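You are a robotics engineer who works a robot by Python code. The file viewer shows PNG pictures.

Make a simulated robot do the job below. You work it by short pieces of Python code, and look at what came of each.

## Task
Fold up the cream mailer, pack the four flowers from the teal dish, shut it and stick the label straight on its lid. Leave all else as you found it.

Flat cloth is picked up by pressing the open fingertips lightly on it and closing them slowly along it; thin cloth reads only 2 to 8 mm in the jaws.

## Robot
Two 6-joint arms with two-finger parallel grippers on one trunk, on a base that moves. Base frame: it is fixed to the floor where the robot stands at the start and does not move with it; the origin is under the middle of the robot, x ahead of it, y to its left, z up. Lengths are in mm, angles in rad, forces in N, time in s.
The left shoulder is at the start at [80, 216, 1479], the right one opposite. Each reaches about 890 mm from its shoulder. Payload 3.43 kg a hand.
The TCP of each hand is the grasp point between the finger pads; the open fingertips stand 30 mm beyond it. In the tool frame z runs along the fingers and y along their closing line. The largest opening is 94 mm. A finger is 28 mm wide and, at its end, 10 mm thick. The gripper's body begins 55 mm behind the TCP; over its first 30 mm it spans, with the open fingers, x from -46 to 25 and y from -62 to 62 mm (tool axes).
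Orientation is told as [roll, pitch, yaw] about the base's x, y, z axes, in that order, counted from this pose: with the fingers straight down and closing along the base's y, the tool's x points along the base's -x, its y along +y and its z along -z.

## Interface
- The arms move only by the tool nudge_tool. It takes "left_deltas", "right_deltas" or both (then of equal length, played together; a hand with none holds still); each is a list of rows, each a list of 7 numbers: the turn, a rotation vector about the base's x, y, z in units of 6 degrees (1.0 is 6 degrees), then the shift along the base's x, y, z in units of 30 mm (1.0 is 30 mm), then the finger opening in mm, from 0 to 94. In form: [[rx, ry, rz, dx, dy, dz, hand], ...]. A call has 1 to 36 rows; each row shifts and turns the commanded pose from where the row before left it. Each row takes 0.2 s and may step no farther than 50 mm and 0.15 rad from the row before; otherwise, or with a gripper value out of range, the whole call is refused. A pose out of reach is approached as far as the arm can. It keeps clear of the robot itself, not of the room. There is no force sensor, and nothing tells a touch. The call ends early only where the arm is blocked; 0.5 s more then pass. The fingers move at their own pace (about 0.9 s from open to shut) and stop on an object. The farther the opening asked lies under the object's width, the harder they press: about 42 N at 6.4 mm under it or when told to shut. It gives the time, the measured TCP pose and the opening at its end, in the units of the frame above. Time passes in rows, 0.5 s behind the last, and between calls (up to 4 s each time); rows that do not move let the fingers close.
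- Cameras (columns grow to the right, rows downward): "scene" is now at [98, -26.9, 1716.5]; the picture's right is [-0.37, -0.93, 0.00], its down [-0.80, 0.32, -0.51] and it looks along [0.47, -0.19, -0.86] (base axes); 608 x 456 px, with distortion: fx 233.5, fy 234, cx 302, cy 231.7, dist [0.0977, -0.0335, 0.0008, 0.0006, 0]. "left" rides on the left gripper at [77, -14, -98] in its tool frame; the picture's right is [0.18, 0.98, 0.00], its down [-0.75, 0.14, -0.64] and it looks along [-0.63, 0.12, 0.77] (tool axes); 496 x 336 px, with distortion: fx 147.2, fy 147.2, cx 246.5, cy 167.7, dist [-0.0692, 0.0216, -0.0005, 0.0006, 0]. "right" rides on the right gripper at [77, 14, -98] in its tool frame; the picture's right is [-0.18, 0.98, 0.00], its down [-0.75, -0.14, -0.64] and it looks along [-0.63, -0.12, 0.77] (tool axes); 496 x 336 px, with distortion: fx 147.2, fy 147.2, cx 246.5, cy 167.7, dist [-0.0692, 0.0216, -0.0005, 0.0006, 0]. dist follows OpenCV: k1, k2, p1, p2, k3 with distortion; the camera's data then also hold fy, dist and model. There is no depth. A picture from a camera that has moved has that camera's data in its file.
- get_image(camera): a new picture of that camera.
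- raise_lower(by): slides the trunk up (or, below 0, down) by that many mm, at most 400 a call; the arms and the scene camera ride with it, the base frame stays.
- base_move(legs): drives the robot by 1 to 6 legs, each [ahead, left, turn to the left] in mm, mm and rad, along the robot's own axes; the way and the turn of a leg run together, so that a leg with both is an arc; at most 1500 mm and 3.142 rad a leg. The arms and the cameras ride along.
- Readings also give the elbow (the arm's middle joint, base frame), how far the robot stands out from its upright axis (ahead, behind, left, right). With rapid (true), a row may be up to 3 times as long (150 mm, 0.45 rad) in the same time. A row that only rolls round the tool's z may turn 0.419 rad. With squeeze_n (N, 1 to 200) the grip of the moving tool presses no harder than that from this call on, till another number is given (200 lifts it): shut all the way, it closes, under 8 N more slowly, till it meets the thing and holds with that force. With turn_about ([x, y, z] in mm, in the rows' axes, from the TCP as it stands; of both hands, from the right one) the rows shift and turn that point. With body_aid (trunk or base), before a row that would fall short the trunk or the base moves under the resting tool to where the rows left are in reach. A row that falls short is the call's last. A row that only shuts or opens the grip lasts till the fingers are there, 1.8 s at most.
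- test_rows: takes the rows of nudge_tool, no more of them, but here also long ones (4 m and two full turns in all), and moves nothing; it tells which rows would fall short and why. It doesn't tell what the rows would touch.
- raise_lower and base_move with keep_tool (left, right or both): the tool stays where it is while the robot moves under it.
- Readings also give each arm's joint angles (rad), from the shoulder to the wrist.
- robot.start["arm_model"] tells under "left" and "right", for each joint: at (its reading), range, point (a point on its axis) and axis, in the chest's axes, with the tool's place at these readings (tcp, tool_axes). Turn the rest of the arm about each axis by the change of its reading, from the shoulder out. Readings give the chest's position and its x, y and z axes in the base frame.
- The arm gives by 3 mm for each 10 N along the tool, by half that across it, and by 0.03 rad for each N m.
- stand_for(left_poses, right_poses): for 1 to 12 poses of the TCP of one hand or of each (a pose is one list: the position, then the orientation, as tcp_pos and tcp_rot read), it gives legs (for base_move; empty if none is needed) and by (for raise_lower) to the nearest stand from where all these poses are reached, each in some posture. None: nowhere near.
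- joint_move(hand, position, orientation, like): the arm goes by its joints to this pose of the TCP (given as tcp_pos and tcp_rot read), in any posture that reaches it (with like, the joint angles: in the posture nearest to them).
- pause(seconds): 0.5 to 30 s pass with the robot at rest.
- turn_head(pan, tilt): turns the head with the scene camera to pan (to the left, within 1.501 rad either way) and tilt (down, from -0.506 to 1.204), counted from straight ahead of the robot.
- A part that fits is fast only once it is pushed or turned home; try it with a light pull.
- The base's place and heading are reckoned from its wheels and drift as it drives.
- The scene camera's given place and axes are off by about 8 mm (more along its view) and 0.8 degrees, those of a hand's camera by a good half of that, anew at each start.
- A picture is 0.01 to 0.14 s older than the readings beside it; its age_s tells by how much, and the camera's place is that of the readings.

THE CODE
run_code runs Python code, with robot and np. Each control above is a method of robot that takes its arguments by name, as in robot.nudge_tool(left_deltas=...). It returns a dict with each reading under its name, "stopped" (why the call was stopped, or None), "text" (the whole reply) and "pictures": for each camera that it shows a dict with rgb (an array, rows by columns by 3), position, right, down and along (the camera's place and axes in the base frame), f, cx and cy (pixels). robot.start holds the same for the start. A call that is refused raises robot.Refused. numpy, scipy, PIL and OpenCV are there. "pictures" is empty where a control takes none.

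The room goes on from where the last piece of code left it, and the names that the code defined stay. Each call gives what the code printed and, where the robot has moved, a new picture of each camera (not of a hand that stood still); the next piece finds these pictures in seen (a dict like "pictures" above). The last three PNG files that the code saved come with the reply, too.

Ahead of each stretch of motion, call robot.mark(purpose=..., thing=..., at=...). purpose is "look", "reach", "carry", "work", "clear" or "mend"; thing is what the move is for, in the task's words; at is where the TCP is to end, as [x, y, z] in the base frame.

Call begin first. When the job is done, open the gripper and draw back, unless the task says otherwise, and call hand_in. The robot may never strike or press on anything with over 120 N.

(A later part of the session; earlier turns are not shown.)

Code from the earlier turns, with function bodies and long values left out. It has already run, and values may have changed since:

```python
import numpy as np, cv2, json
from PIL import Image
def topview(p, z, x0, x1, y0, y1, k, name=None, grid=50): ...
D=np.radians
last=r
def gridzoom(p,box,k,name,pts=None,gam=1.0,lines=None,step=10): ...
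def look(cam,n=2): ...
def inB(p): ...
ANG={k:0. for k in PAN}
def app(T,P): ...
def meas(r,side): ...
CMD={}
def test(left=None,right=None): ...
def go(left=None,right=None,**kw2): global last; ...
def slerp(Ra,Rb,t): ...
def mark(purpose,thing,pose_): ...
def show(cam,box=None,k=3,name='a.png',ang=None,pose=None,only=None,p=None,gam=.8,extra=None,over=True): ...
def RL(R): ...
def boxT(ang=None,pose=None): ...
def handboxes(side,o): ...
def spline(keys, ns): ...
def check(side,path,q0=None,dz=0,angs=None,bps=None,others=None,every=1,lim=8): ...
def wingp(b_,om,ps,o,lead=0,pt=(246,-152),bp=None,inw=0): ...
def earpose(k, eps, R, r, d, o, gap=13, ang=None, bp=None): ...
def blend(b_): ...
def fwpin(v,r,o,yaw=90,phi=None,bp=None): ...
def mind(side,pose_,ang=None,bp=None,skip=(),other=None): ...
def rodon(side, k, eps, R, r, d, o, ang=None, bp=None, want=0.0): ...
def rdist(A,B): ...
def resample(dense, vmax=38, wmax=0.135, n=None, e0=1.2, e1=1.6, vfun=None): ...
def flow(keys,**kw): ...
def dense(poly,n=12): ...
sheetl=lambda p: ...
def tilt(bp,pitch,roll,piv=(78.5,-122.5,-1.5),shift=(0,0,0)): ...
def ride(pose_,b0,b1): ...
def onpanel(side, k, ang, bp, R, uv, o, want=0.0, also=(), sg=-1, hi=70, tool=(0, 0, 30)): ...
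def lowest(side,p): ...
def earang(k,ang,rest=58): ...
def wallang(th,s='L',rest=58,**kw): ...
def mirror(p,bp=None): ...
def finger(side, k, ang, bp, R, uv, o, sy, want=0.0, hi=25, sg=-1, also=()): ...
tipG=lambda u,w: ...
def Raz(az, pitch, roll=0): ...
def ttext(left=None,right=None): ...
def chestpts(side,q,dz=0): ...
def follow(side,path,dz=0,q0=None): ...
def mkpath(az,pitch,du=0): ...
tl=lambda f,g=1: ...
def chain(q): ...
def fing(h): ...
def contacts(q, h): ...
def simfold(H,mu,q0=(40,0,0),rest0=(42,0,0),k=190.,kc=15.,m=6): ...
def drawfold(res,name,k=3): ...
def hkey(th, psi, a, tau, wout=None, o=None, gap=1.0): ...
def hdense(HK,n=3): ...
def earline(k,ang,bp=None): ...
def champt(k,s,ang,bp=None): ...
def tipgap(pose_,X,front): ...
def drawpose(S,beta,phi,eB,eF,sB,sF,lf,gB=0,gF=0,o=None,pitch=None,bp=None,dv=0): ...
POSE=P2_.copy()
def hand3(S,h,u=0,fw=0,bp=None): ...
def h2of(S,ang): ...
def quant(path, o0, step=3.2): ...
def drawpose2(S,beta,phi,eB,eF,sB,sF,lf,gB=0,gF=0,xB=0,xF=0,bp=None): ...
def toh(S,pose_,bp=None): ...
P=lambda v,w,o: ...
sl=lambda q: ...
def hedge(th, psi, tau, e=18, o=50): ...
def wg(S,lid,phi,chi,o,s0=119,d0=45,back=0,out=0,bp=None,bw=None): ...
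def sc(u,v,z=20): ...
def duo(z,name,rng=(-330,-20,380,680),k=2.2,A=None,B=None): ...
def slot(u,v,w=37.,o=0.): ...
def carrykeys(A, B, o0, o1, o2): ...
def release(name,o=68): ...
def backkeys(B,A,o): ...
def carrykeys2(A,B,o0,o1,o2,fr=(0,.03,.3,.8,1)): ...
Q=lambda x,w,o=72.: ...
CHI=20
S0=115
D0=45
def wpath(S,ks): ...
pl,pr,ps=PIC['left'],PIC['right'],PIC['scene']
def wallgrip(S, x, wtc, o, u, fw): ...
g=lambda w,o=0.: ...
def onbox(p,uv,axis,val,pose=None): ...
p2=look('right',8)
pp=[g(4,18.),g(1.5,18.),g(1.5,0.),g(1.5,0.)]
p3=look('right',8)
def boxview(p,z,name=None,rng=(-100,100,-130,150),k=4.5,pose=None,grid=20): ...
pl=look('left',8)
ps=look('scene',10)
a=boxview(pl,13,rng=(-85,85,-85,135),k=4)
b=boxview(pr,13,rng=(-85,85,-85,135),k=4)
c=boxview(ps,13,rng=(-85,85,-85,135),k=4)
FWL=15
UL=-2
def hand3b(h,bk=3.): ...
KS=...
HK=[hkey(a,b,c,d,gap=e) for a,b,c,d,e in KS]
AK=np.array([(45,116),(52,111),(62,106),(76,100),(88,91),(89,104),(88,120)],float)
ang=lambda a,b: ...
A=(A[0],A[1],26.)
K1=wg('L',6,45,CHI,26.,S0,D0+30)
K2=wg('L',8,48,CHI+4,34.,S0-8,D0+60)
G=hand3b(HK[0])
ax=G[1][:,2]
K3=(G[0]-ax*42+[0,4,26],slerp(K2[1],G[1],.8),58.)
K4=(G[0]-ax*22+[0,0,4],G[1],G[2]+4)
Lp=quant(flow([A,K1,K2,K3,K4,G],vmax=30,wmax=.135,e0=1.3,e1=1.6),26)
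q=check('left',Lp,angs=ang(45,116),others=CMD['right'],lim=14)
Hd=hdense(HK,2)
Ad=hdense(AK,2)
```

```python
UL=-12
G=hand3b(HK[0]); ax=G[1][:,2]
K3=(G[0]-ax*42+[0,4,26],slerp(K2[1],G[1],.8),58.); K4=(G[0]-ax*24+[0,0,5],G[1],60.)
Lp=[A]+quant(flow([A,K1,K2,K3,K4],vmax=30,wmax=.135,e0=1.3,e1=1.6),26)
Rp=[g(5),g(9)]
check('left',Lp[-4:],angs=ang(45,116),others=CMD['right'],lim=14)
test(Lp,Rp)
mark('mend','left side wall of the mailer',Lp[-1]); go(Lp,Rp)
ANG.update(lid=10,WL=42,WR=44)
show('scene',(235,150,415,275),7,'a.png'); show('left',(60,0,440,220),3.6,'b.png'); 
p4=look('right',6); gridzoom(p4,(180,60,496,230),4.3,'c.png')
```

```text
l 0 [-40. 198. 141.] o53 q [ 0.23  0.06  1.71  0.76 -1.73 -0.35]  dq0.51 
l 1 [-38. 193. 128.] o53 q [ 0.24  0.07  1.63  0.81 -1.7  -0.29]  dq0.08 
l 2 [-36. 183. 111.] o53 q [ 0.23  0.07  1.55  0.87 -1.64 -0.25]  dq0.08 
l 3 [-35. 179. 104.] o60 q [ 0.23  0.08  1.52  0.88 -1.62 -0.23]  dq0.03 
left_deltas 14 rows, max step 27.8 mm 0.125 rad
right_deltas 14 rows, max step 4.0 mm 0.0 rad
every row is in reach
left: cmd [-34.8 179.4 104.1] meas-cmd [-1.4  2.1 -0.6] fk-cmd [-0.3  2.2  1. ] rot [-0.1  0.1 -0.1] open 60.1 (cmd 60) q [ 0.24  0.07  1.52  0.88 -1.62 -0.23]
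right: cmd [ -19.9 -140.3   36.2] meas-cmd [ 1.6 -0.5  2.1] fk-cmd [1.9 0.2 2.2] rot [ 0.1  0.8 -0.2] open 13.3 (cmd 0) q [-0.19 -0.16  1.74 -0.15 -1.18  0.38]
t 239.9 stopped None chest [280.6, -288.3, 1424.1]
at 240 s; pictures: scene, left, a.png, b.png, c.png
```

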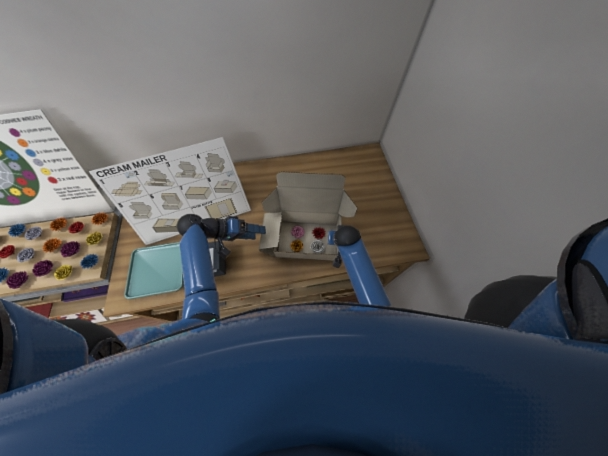

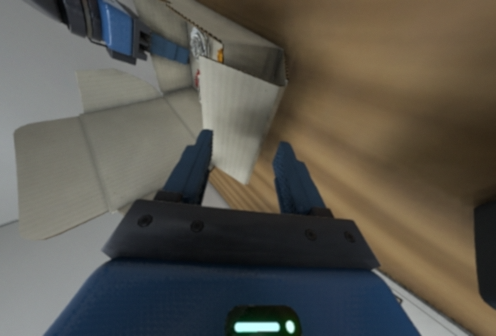

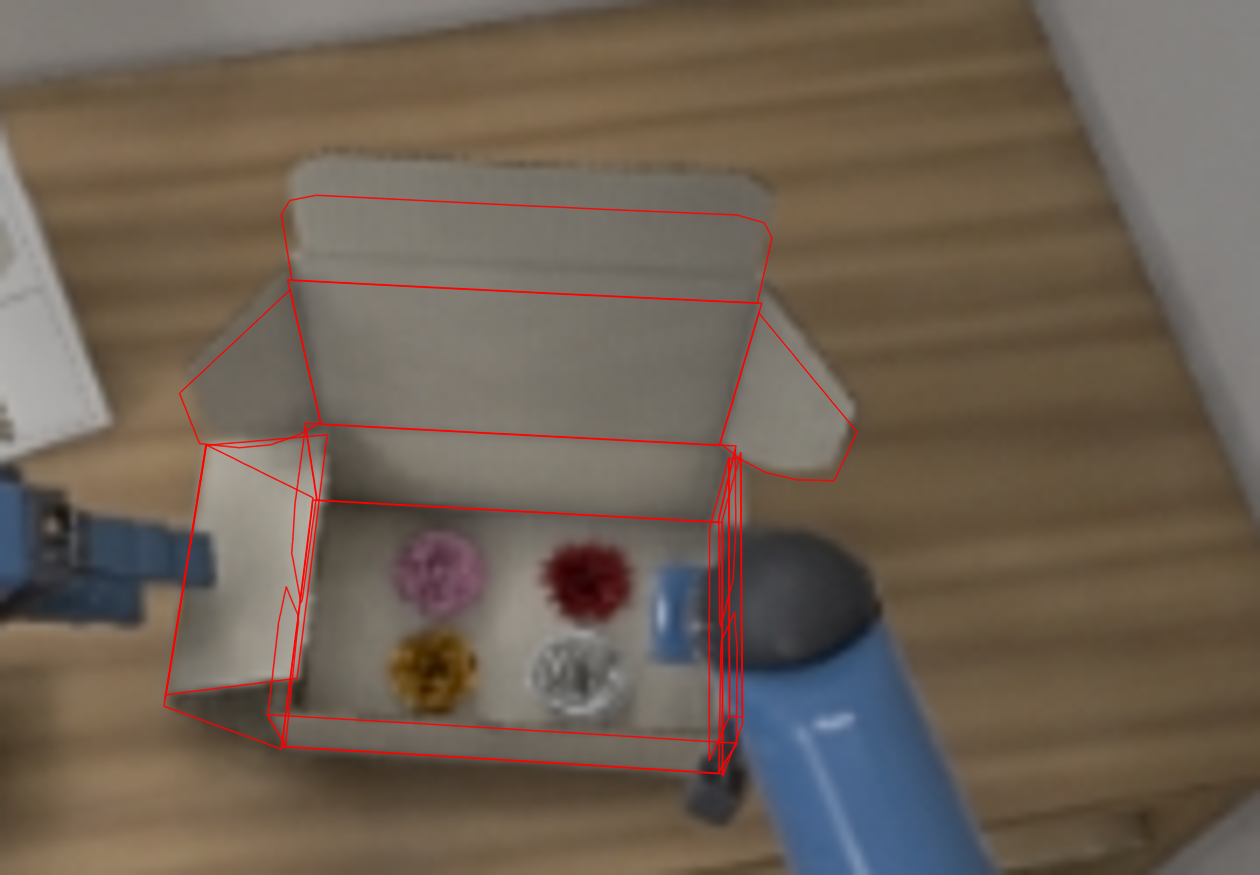

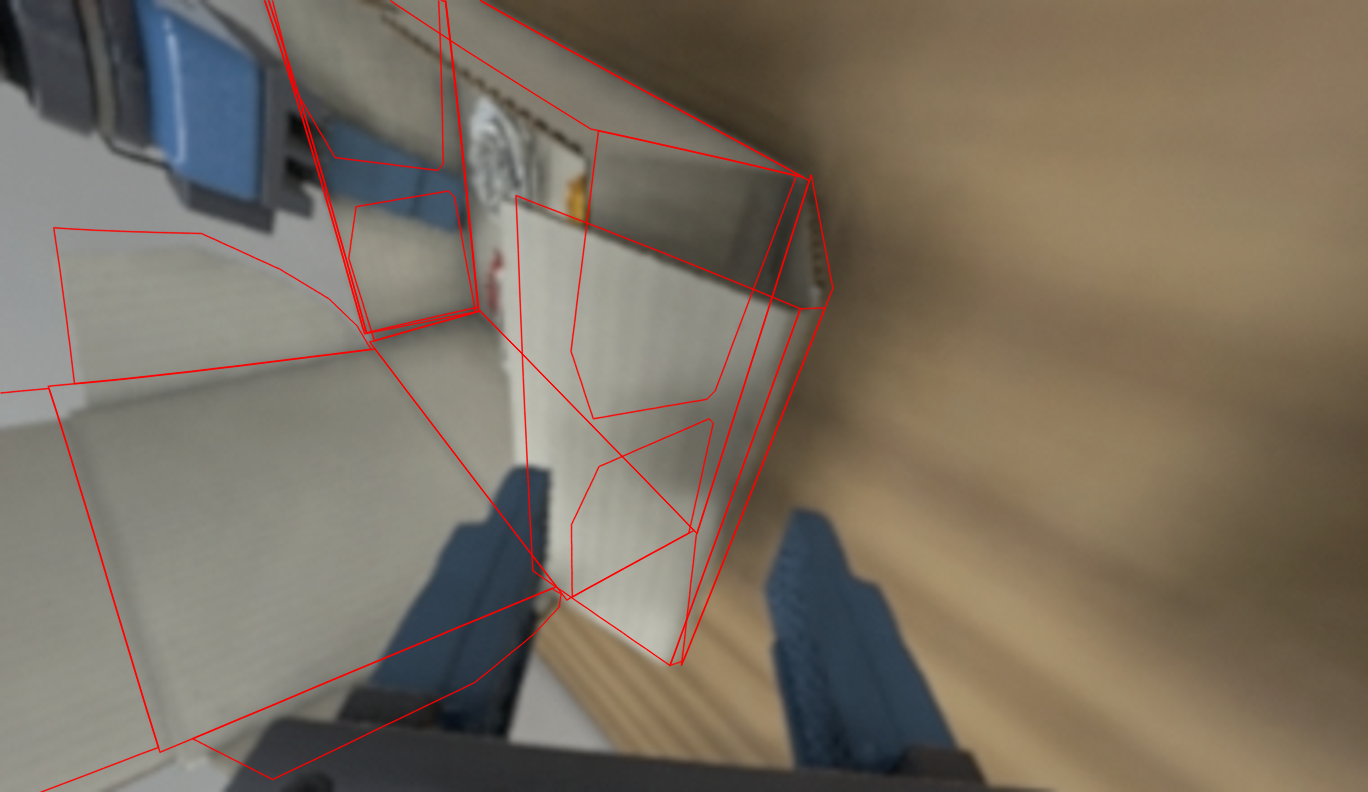

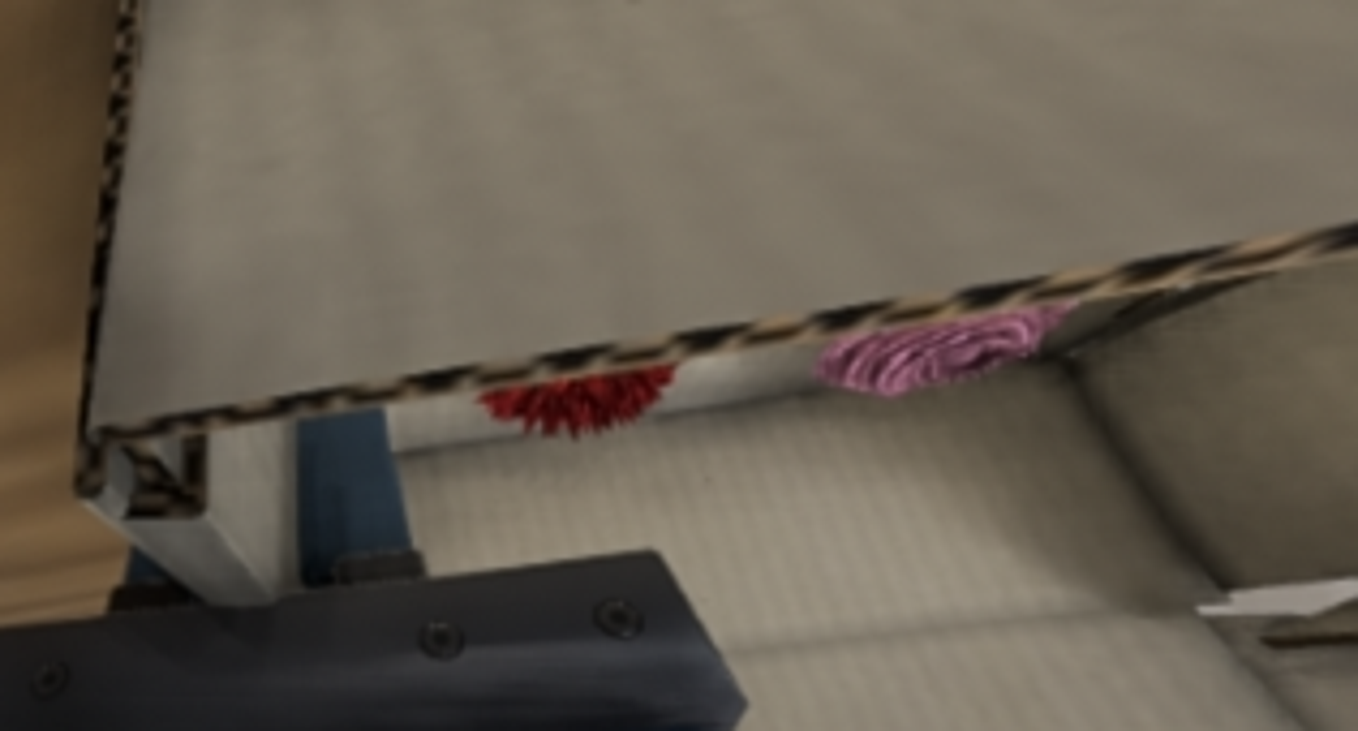

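```python
ANG.update(lid=5.5,FW=85,WL=44); POSE[0]=-11.5
Hd=hdense(HK[:5],3)
A=tuple(CMD['left'])
dn=[A]+[hand3b(h) for h in Hd]
pp=resample(dn,vmax=11,wmax=.06,e0=1.2,e1=1.4); pp=[(p[0],p[1],p[2]) for p in pp]
pp=quant(pp,60); print([round(p[2],1) for p in pp],[round(p[2],1) for p in dn])
test(left=pp)
```

```text
[60, 60, 56.0, 52.7, 52.7, 52.7, 52.7, 58.0, 58.0, 62.0] [60.0, np.float64(55.6), np.float64(53.9), np.float64(52.7), np.float64(52.3), np.float64(52.5), np.float64(53.0), np.float64(53.7), np.float64(54.5), np.float64(55.7), np.float64(57.0), np.float64(58.5), np.float64(60.2), np.float64(62.0)]
left_deltas 10 rows, max step 10.7 mm 0.049 rad
every row is in reach
at 240 s; pictures: scene
```

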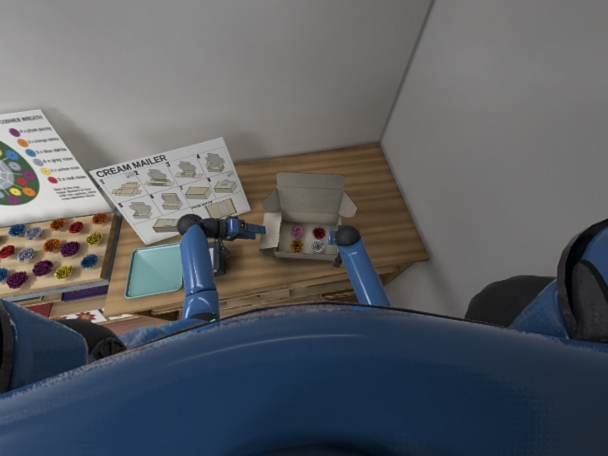

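```python
def fixo(h,o):
    x,w,tau,o0=h; t=D(tau); return (x+(o-o0)*np.cos(t),w+(o-o0)*np.sin(t),tau,o)
dn=[A]+[hand3b(fixo(h,60.)) for h in Hd]
pp=resample(dn,vmax=11,wmax=.06,e0=1.2,e1=1.4)
check('left',pp[:4],lim=8)
mark('mend','left side wall of the mailer',pp[-1]); go(left=pp)
ANG.update(OL=88,SL=46,IL=46)
show('scene',(235,150,415,275),7,'a.png'); show('left',(100,0,400,220),4.4,'b.png'); 
p4=look('right',6); gridzoom(p4,(300,90,496,230),6,'c.png')
```

```text
l 0 [-34. 176. 101.] o60 q [ 0.22  0.08  1.51  0.88 -1.6  -0.24]  dq0.02 
l 1 [-31. 169.  94.] o60 q [ 0.2   0.08  1.48  0.88 -1.58 -0.24]  dq0.03 OL:f+=7 SL:f+=7
l 2 [-29. 162.  87.] o60 q [ 0.18  0.08  1.45  0.88 -1.54 -0.25]  dq0.03 OL:f+=7 SL:f+=8
l 3 [-28. 154.  91.] o60 q [ 0.15  0.07  1.49  0.87 -1.53 -0.22]  dq0.03 OL:f+=-0 SL:f+=0 IL:f+=6
left: cmd [-29.3 101.5  94.1] meas-cmd [-1.9  1.9 -1. ] fk-cmd [-0.7  2.5  0.1] rot [ 0.   0.2 -0.1] open 60.7 (cmd 60) q [-0.08  0.01  1.67  0.6  -1.44 -0.01]
right: cmd [ -19.9 -140.3   36.2] meas-cmd [ 1.5 -0.7  2.1] fk-cmd [2.6 0.6 2.9] rot [-0.   0.8 -0.3] open 13.3 (cmd 0) q [-0.19 -0.16  1.74 -0.15 -1.19  0.38]
t 242.3 stopped None chest [280.4, -288.2, 1424.1]
at 242 s; pictures: scene, left, a.png, b.png, c.png
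```

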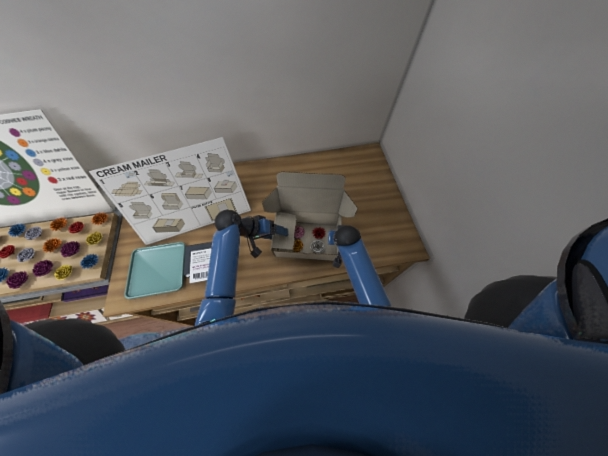

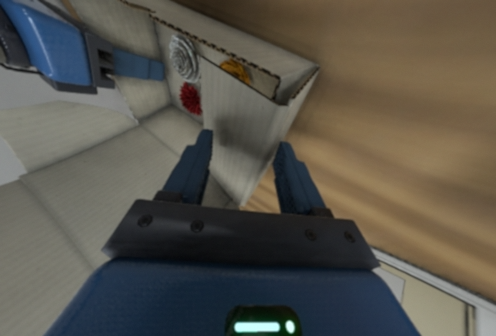

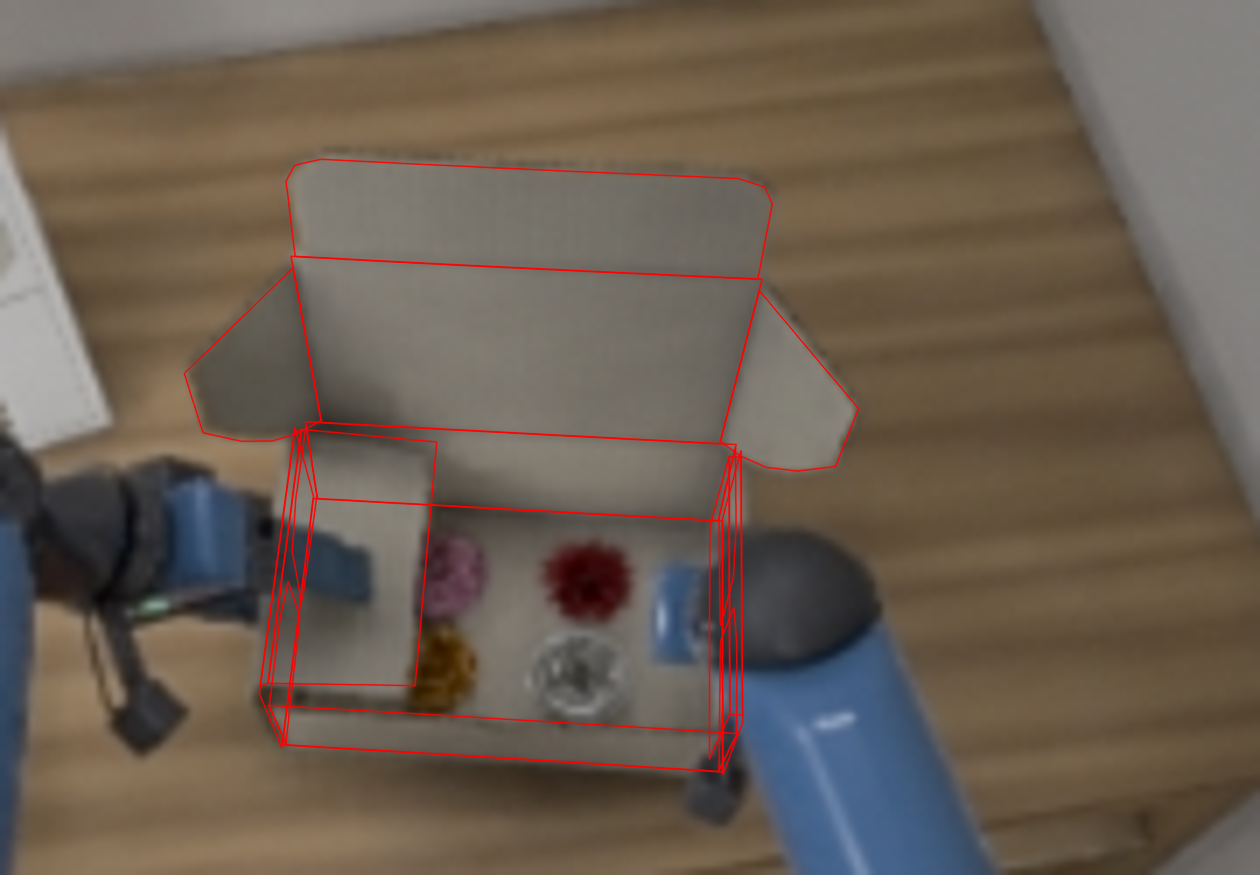

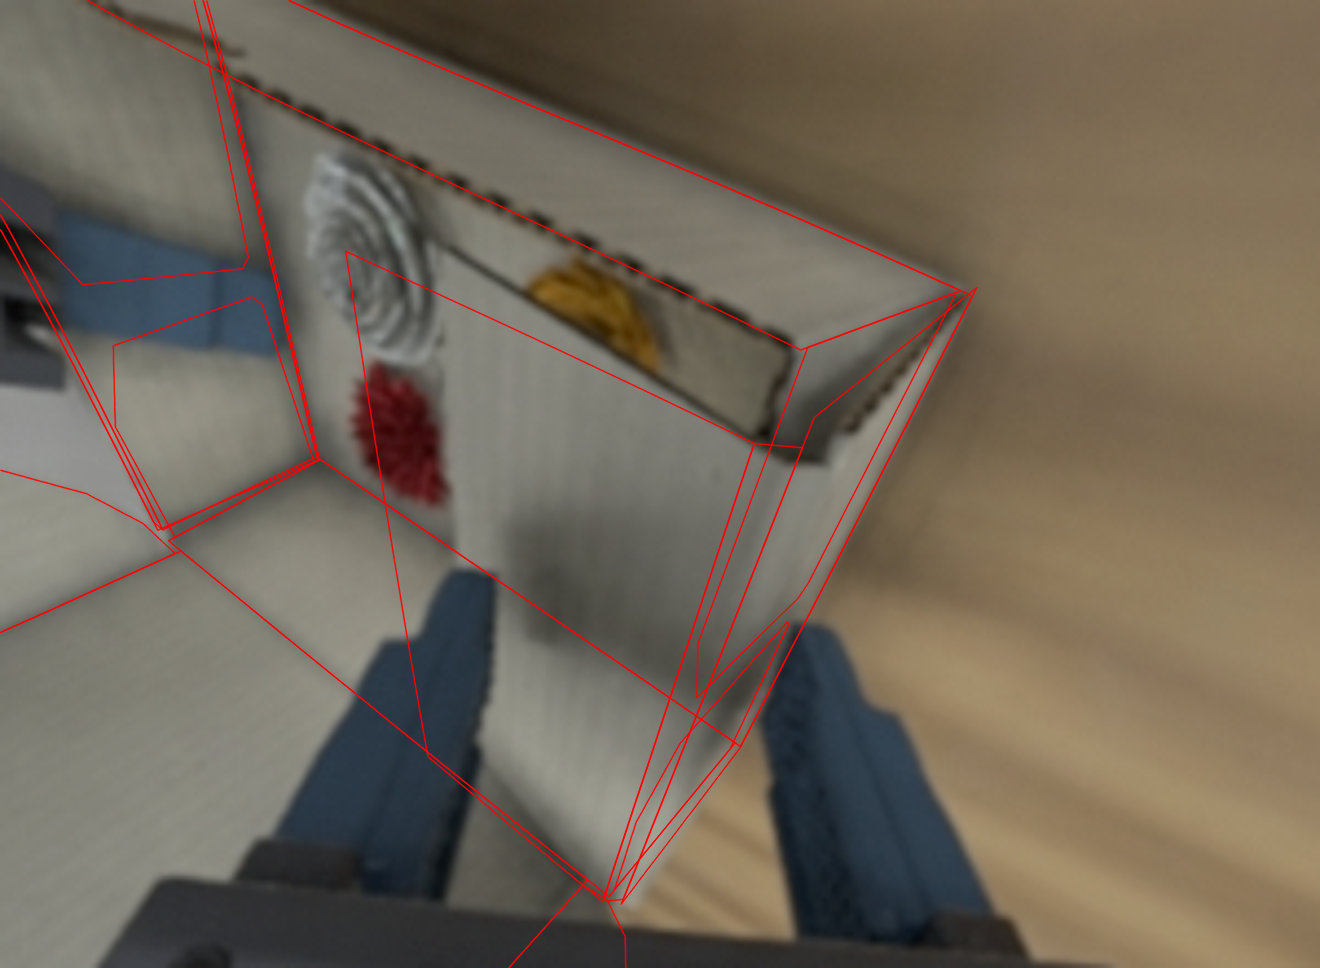

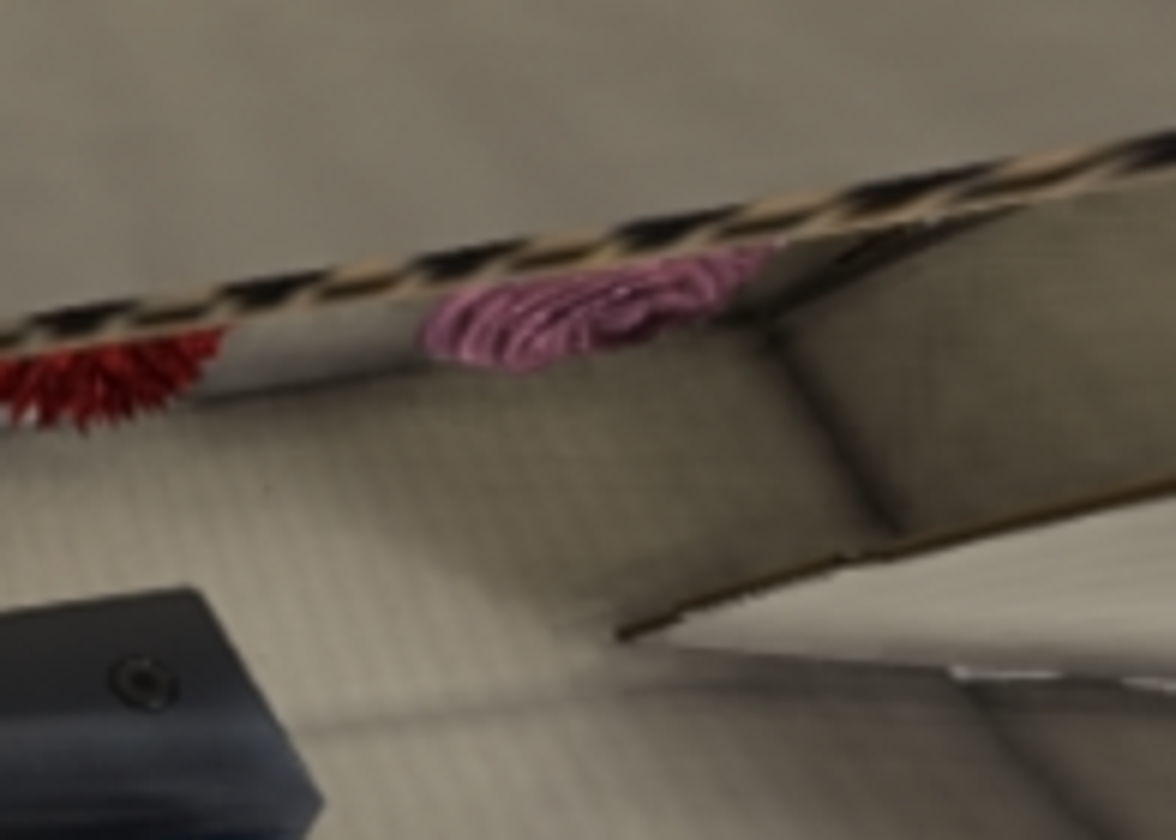

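```python
A=tuple(CMD['left'])
KS=[(88,104,46,27,2),(87,118,47,20,2.5),(87,129,47.5,15,2.5)]
HK=[hkey(a,b,c,d,gap=e) for a,b,c,d,e in KS]; print(np.round(HK,1))
dn=[A]+[hand3b(h) for h in hdense(HK,3)]
pp=quant(resample(dn,vmax=9,wmax=.07,e0=1.2,e1=1.4),60); print([round(p[2],1) for p in pp])
mark('mend','left inner wall of the mailer',pp[-1]); go(left=pp)
ANG.update(OL=87,SL=60,IL=69)
show('scene',(235,150,415,275),7,'a.png'); show('left',(130,20,350,180),6,'b.png',only=['IL','OL','SL','floor']); 
p4=look('right',6); gridzoom(p4,(340,100,496,200),8,'c.png')
```

```text
[[47.4 74.5 27.  58.5]
 [44.3 63.6 20.  53.4]
 [40.6 54.9 15.  48. ]]
[60, 60, 60, 55.5, 55.5, 55.5, 48.0]
left: cmd [-29.5  95.6  78.7] meas-cmd [-0.8 -0.9  2.5] fk-cmd [-0.9 -0.6  2.1] rot [-0.7 -0.2 -0.1] open 49.8 (cmd 48) q [-0.26  0.01  1.7   0.24 -1.42  0.13]
right: cmd [ -19.9 -140.3   36.2] meas-cmd [ 1.4 -0.6  2. ] fk-cmd [1.3 0.  2.6] rot [-0.   0.8 -0.4] open 13.3 (cmd 0) q [-0.19 -0.16  1.74 -0.15 -1.19  0.38]
t 244.1 stopped None chest [279.3, -290.1, 1423.9]
at 244 s; pictures: scene, left, a.png, b.png, c.png
```

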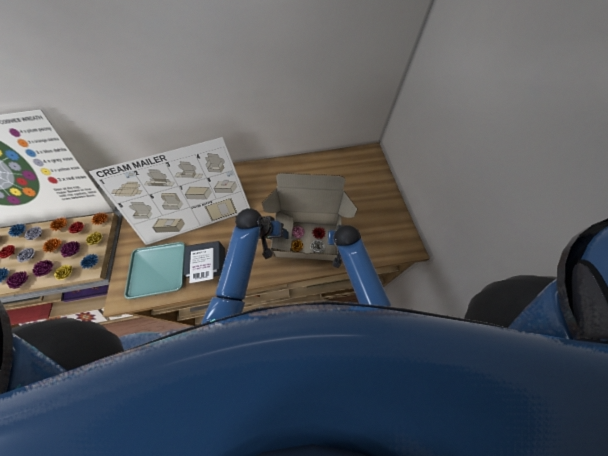

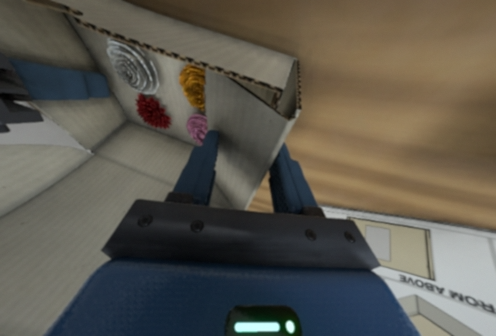

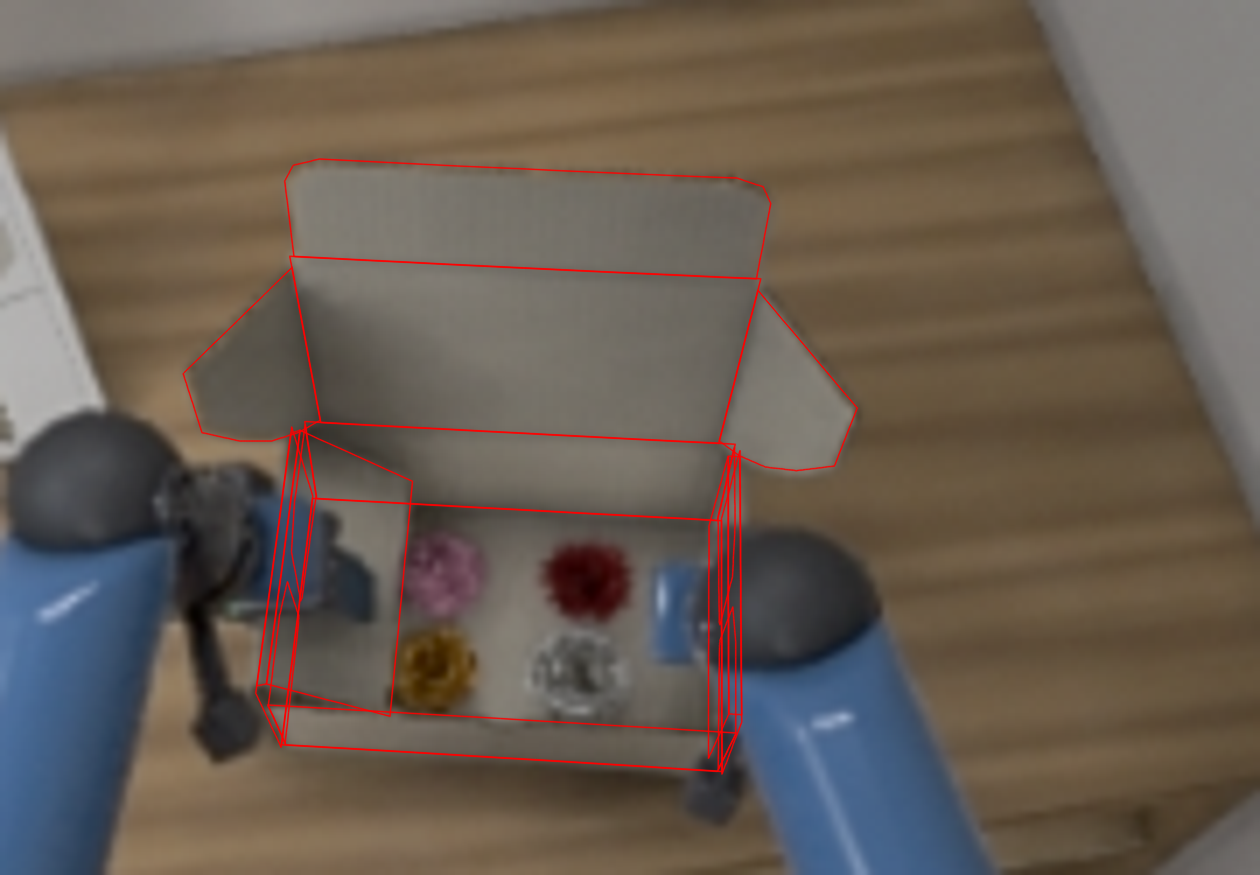

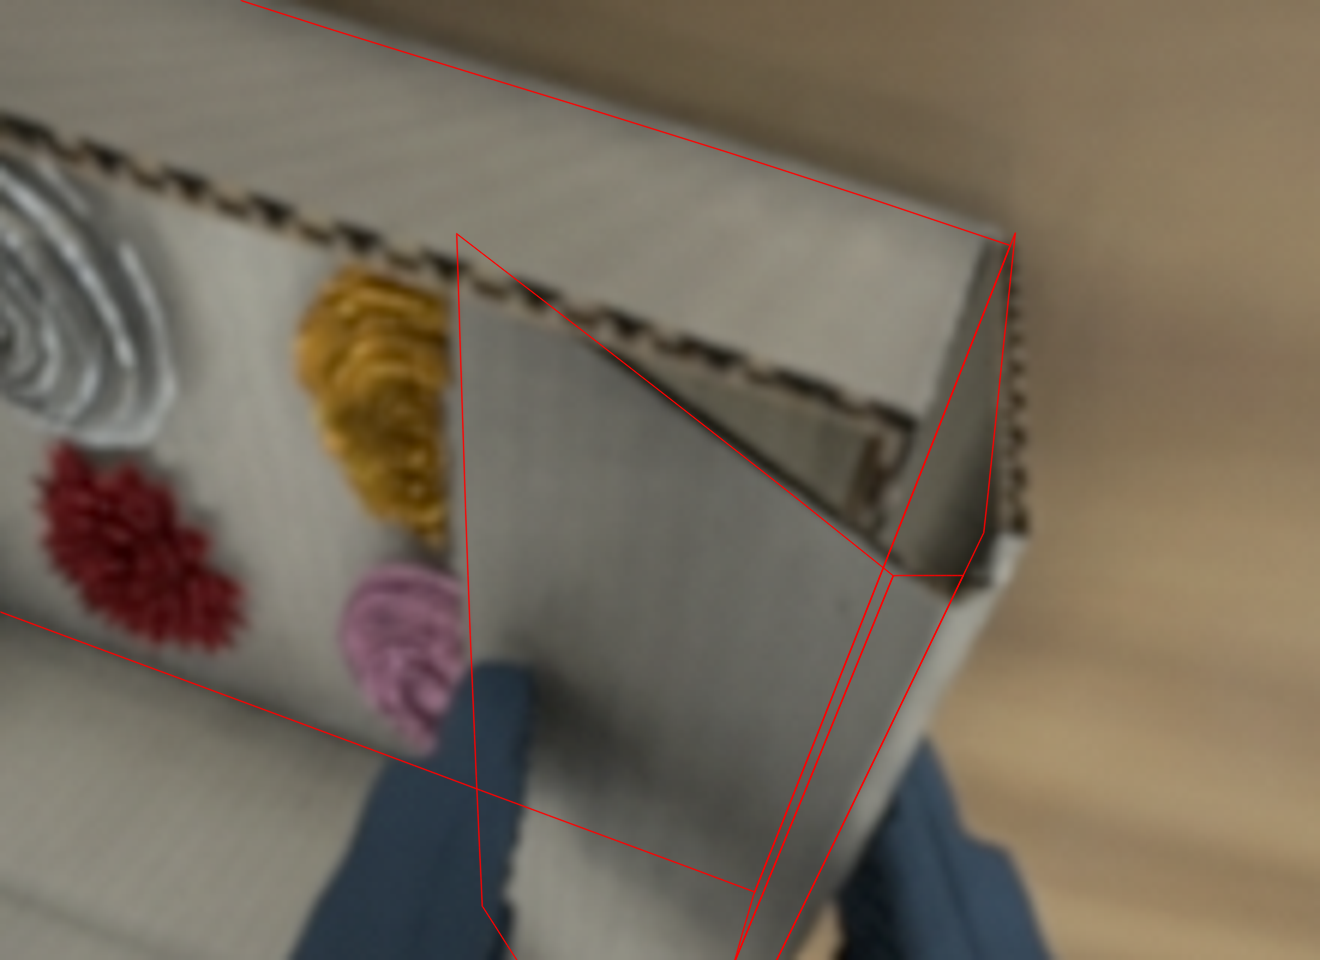

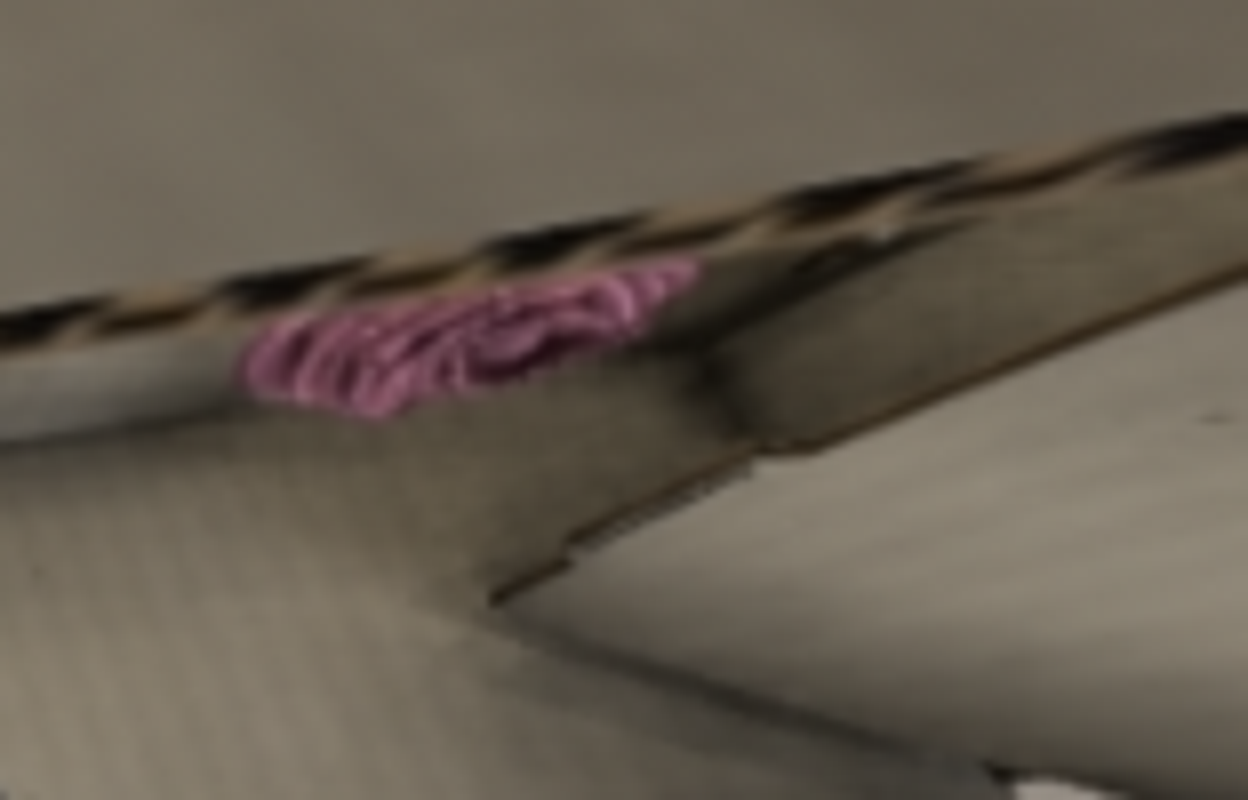

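```python
A=tuple(CMD['left'])
KS=[(88.5,127,47.5,14,0.3),(88.5,138,48,11,0.3),(88.5,150,49,7,0.5)]
HK=[hkey(a,b,c,d,gap=e) for a,b,c,d,e in KS]; print(np.round(HK,1))
dn=[A]+[hand3b(h) for h in hdense(HK,3)]
pp=quant(resample(dn,vmax=6,wmax=.07,e0=1.2,e1=1.4),48); print([round(p[2],1) for p in pp])
mark('mend','left inner wall of the mailer',pp[-1]); go(left=pp,squeeze_n=20)
ANG.update(OL=88,SL=70,IL=80)
show('scene',(235,150,415,275),7,'a.png'); show('left',(130,20,350,180),6,'b.png',only=['IL','OL','SL','floor']); 
p4=look('right',6); gridzoom(p4,(340,100,496,200),8,'c.png')
```

```text
[[42.9 55.3 14.  46.8]
 [37.7 47.3 11.  40.8]
 [30.6 39.6  7.  33.3]]
[48, 42.3, 42.3, 33.3]
left: cmd [-29.5  94.5  68.4] meas-cmd [-1.6 -0.7  0.9] fk-cmd [-2.2 -0.3 -0.2] rot [-0.1  0.2  0.1] open 33.6 (cmd 33) q [-0.34  0.02  1.67  0.07 -1.42  0.2 ]
right: cmd [ -19.9 -140.3   36.2] meas-cmd [ 1.4 -0.4  2.1] fk-cmd [ 0.9 -0.2  2.5] rot [-0.   0.8 -0.3] open 13.3 (cmd 0) q [-0.19 -0.16  1.74 -0.15 -1.19  0.38]
t 245.1 stopped None chest [279.5, -289.6, 1423.9]
at 245 s; pictures: scene, left, a.png, b.png, c.png
```

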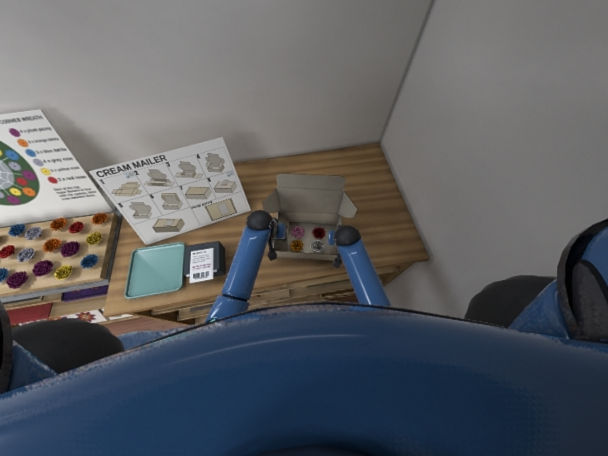

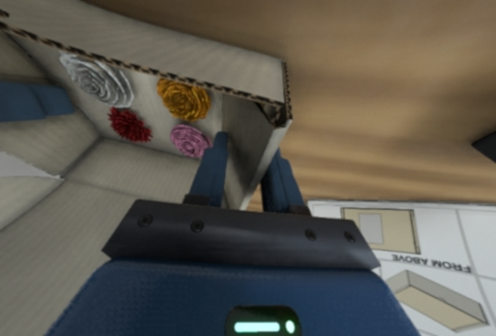

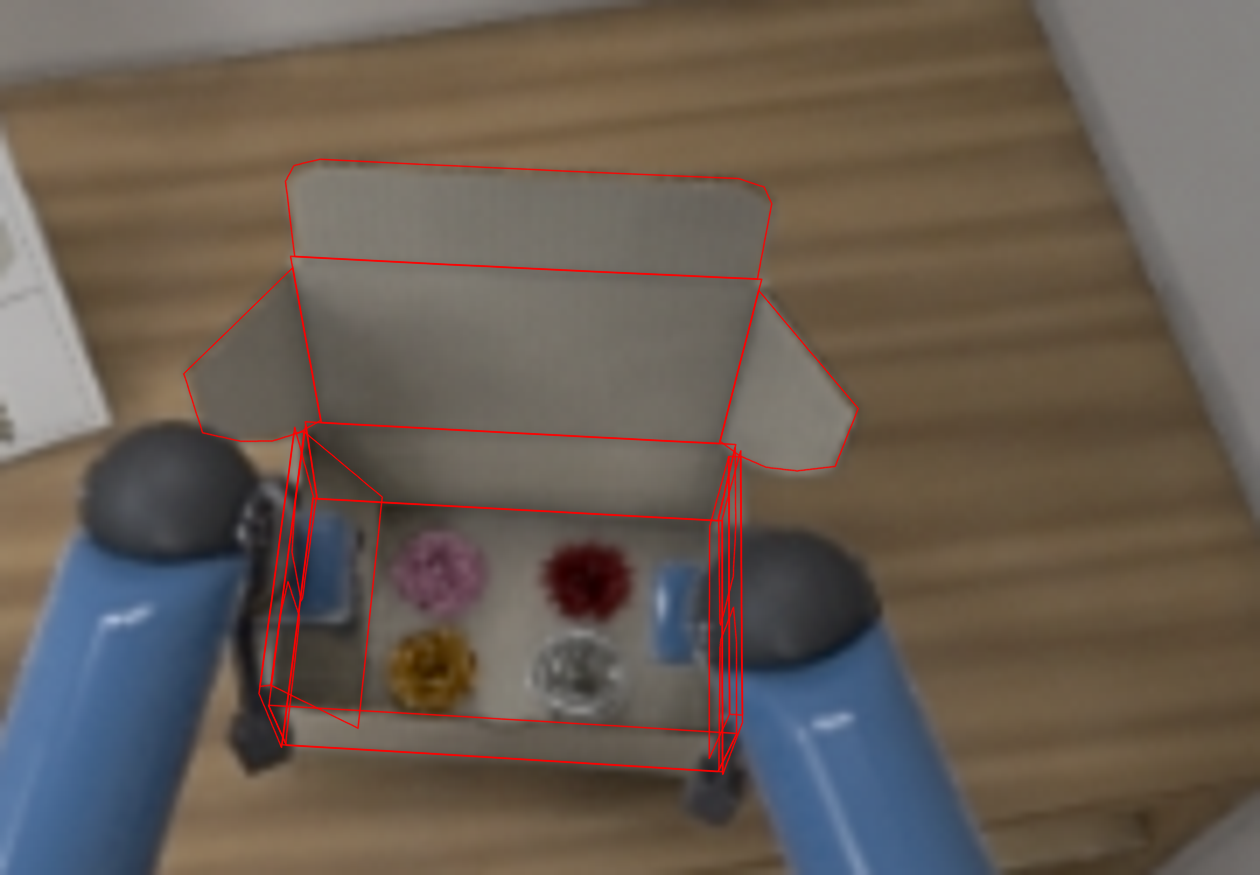

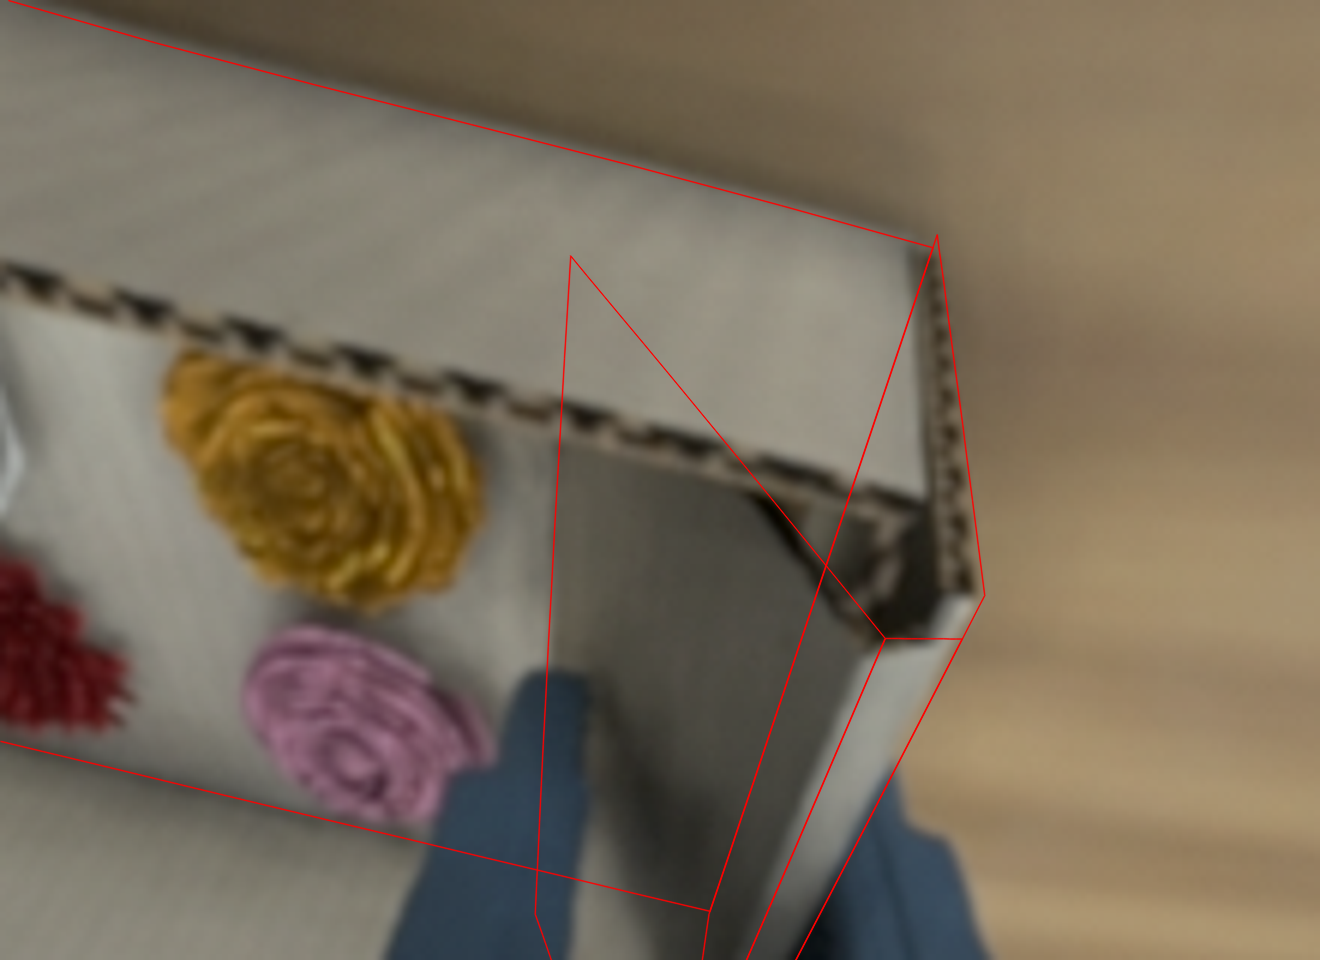

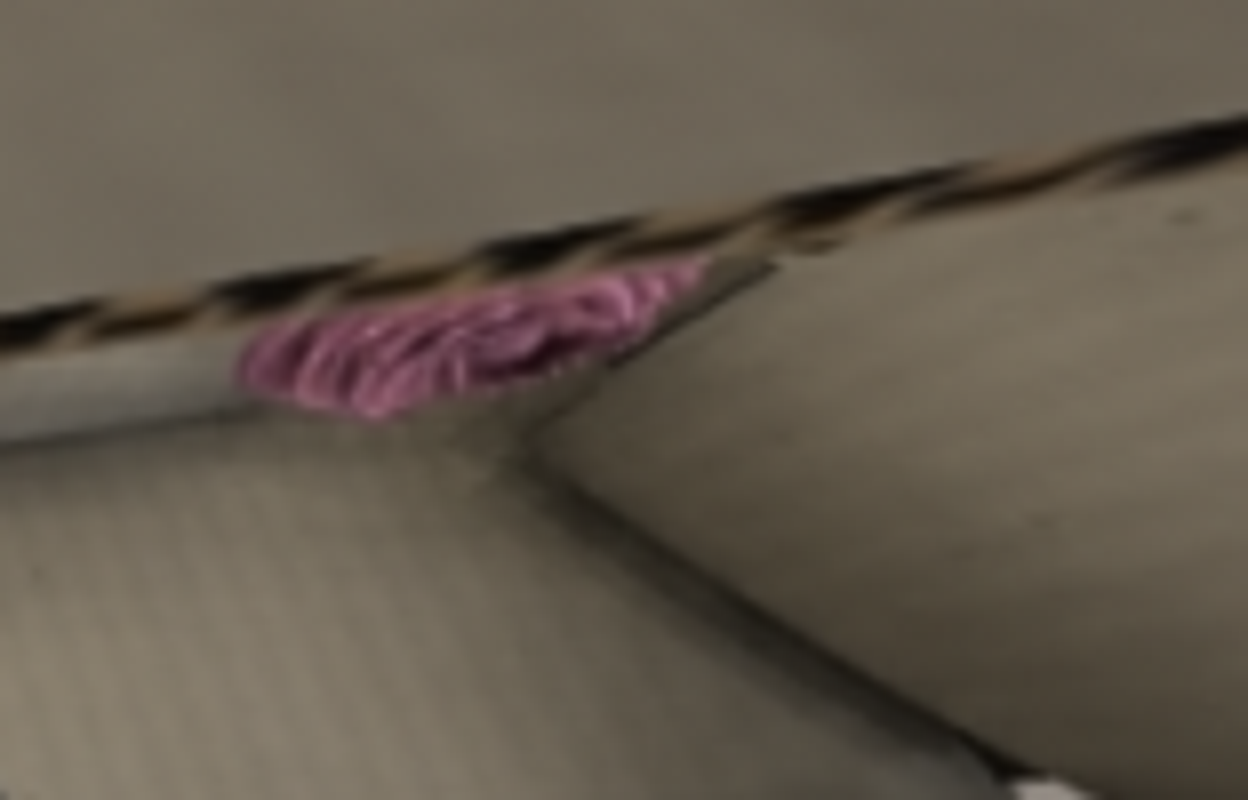

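```python
A=tuple(CMD['left'])
hk=[((29.8,31,4,33.3),-8,17),((28.8,21,1,33.3),-2,20),((28.4,14.2,0,33.3),3,22)]
ks=[A]+[hand3('L',h,u_,f_) for h,u_,f_ in hk]
pp=flow(ks,vmax=9,wmax=.06,e0=1.2,e1=1.2); pp=[(p[0],p[1],A[2]) for p in pp]
pp+=[hand3('L',(o-4.9,14.2,0,o),3,22) for o in (27.5,22,17)]
c=hand3('L',(1.6,14.2,0,0),3,22); pp+=[c,c,c]
check('left',pp[:7],angs=dict(OL=90,SL=80,IL=85),lim=9,every=2)
mark('mend','left inner wall of the mailer',pp[-1]); go(left=pp,squeeze_n=42)
ANG.update(OL=90,SL=85,IL=93)
pa=look('left',6); gridzoom(pa,(100,20,350,220),5,'a.png'); gridzoom(pa,(245,130,305,190),11,'b.png',gam=.7)
p4=look('right',8); gridzoom(p4,(400,105,496,200),10,'c.png',gam=.7)
```

```text
l 0 [-28.  94.  65.] o33 q [-0.35  0.03  1.65  0.05 -1.4   0.2 ]  dq0.02 FEL:f+=6 BEL:f+=8 OL:f+=3 SL:f+b=6
l 2 [-23.  93.  51.] o33 q [-0.39  0.02  1.61 -0.05 -1.3   0.25]  dq0.05 FEL:f+b=5 BEL:f+=7 OL:f+b=3 SL:f+b=4 IL:f-=6
l 4 [-17.  93.  41.] o33 q [-0.41  0.02  1.57 -0.1  -1.22  0.27]  dq0.02 floor:f-=8 FEL:f+b=5 BEL:f+b=6 OL:f+b=3 SL:body=3 IL:f-=2
l 6 [-17.  98.  41.] o22 q [-0.4   0.01  1.58 -0.1  -1.22  0.26]  dq0.01 floor:f-=8 FEL:f+b=5 BEL:f+b=6 OL:f+b=3 SL:body=3 IL:f-=-4
left: cmd [-17.  102.9  41.3] meas-cmd [-1.3 -2.5 -0.6] fk-cmd [-2.4 -1.7  0.4] rot [-0.1 -0.3  0. ] open 12.9 (cmd 0) q [-0.39  0.    1.59 -0.09 -1.22  0.25]
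right: cmd [ -19.9 -140.3   36.2] meas-cmd [2.  1.9 1.6] fk-cmd [1.  0.9 2.7] rot [-0.   0.8 -0.2] open 13.3 (cmd 0) q [-0.2  -0.16  1.74 -0.15 -1.19  0.38]
t 247.6 stopped None chest [279.5, -289.8, 1423.9]
at 248 s; pictures: scene, left, a.png, b.png, c.png
```

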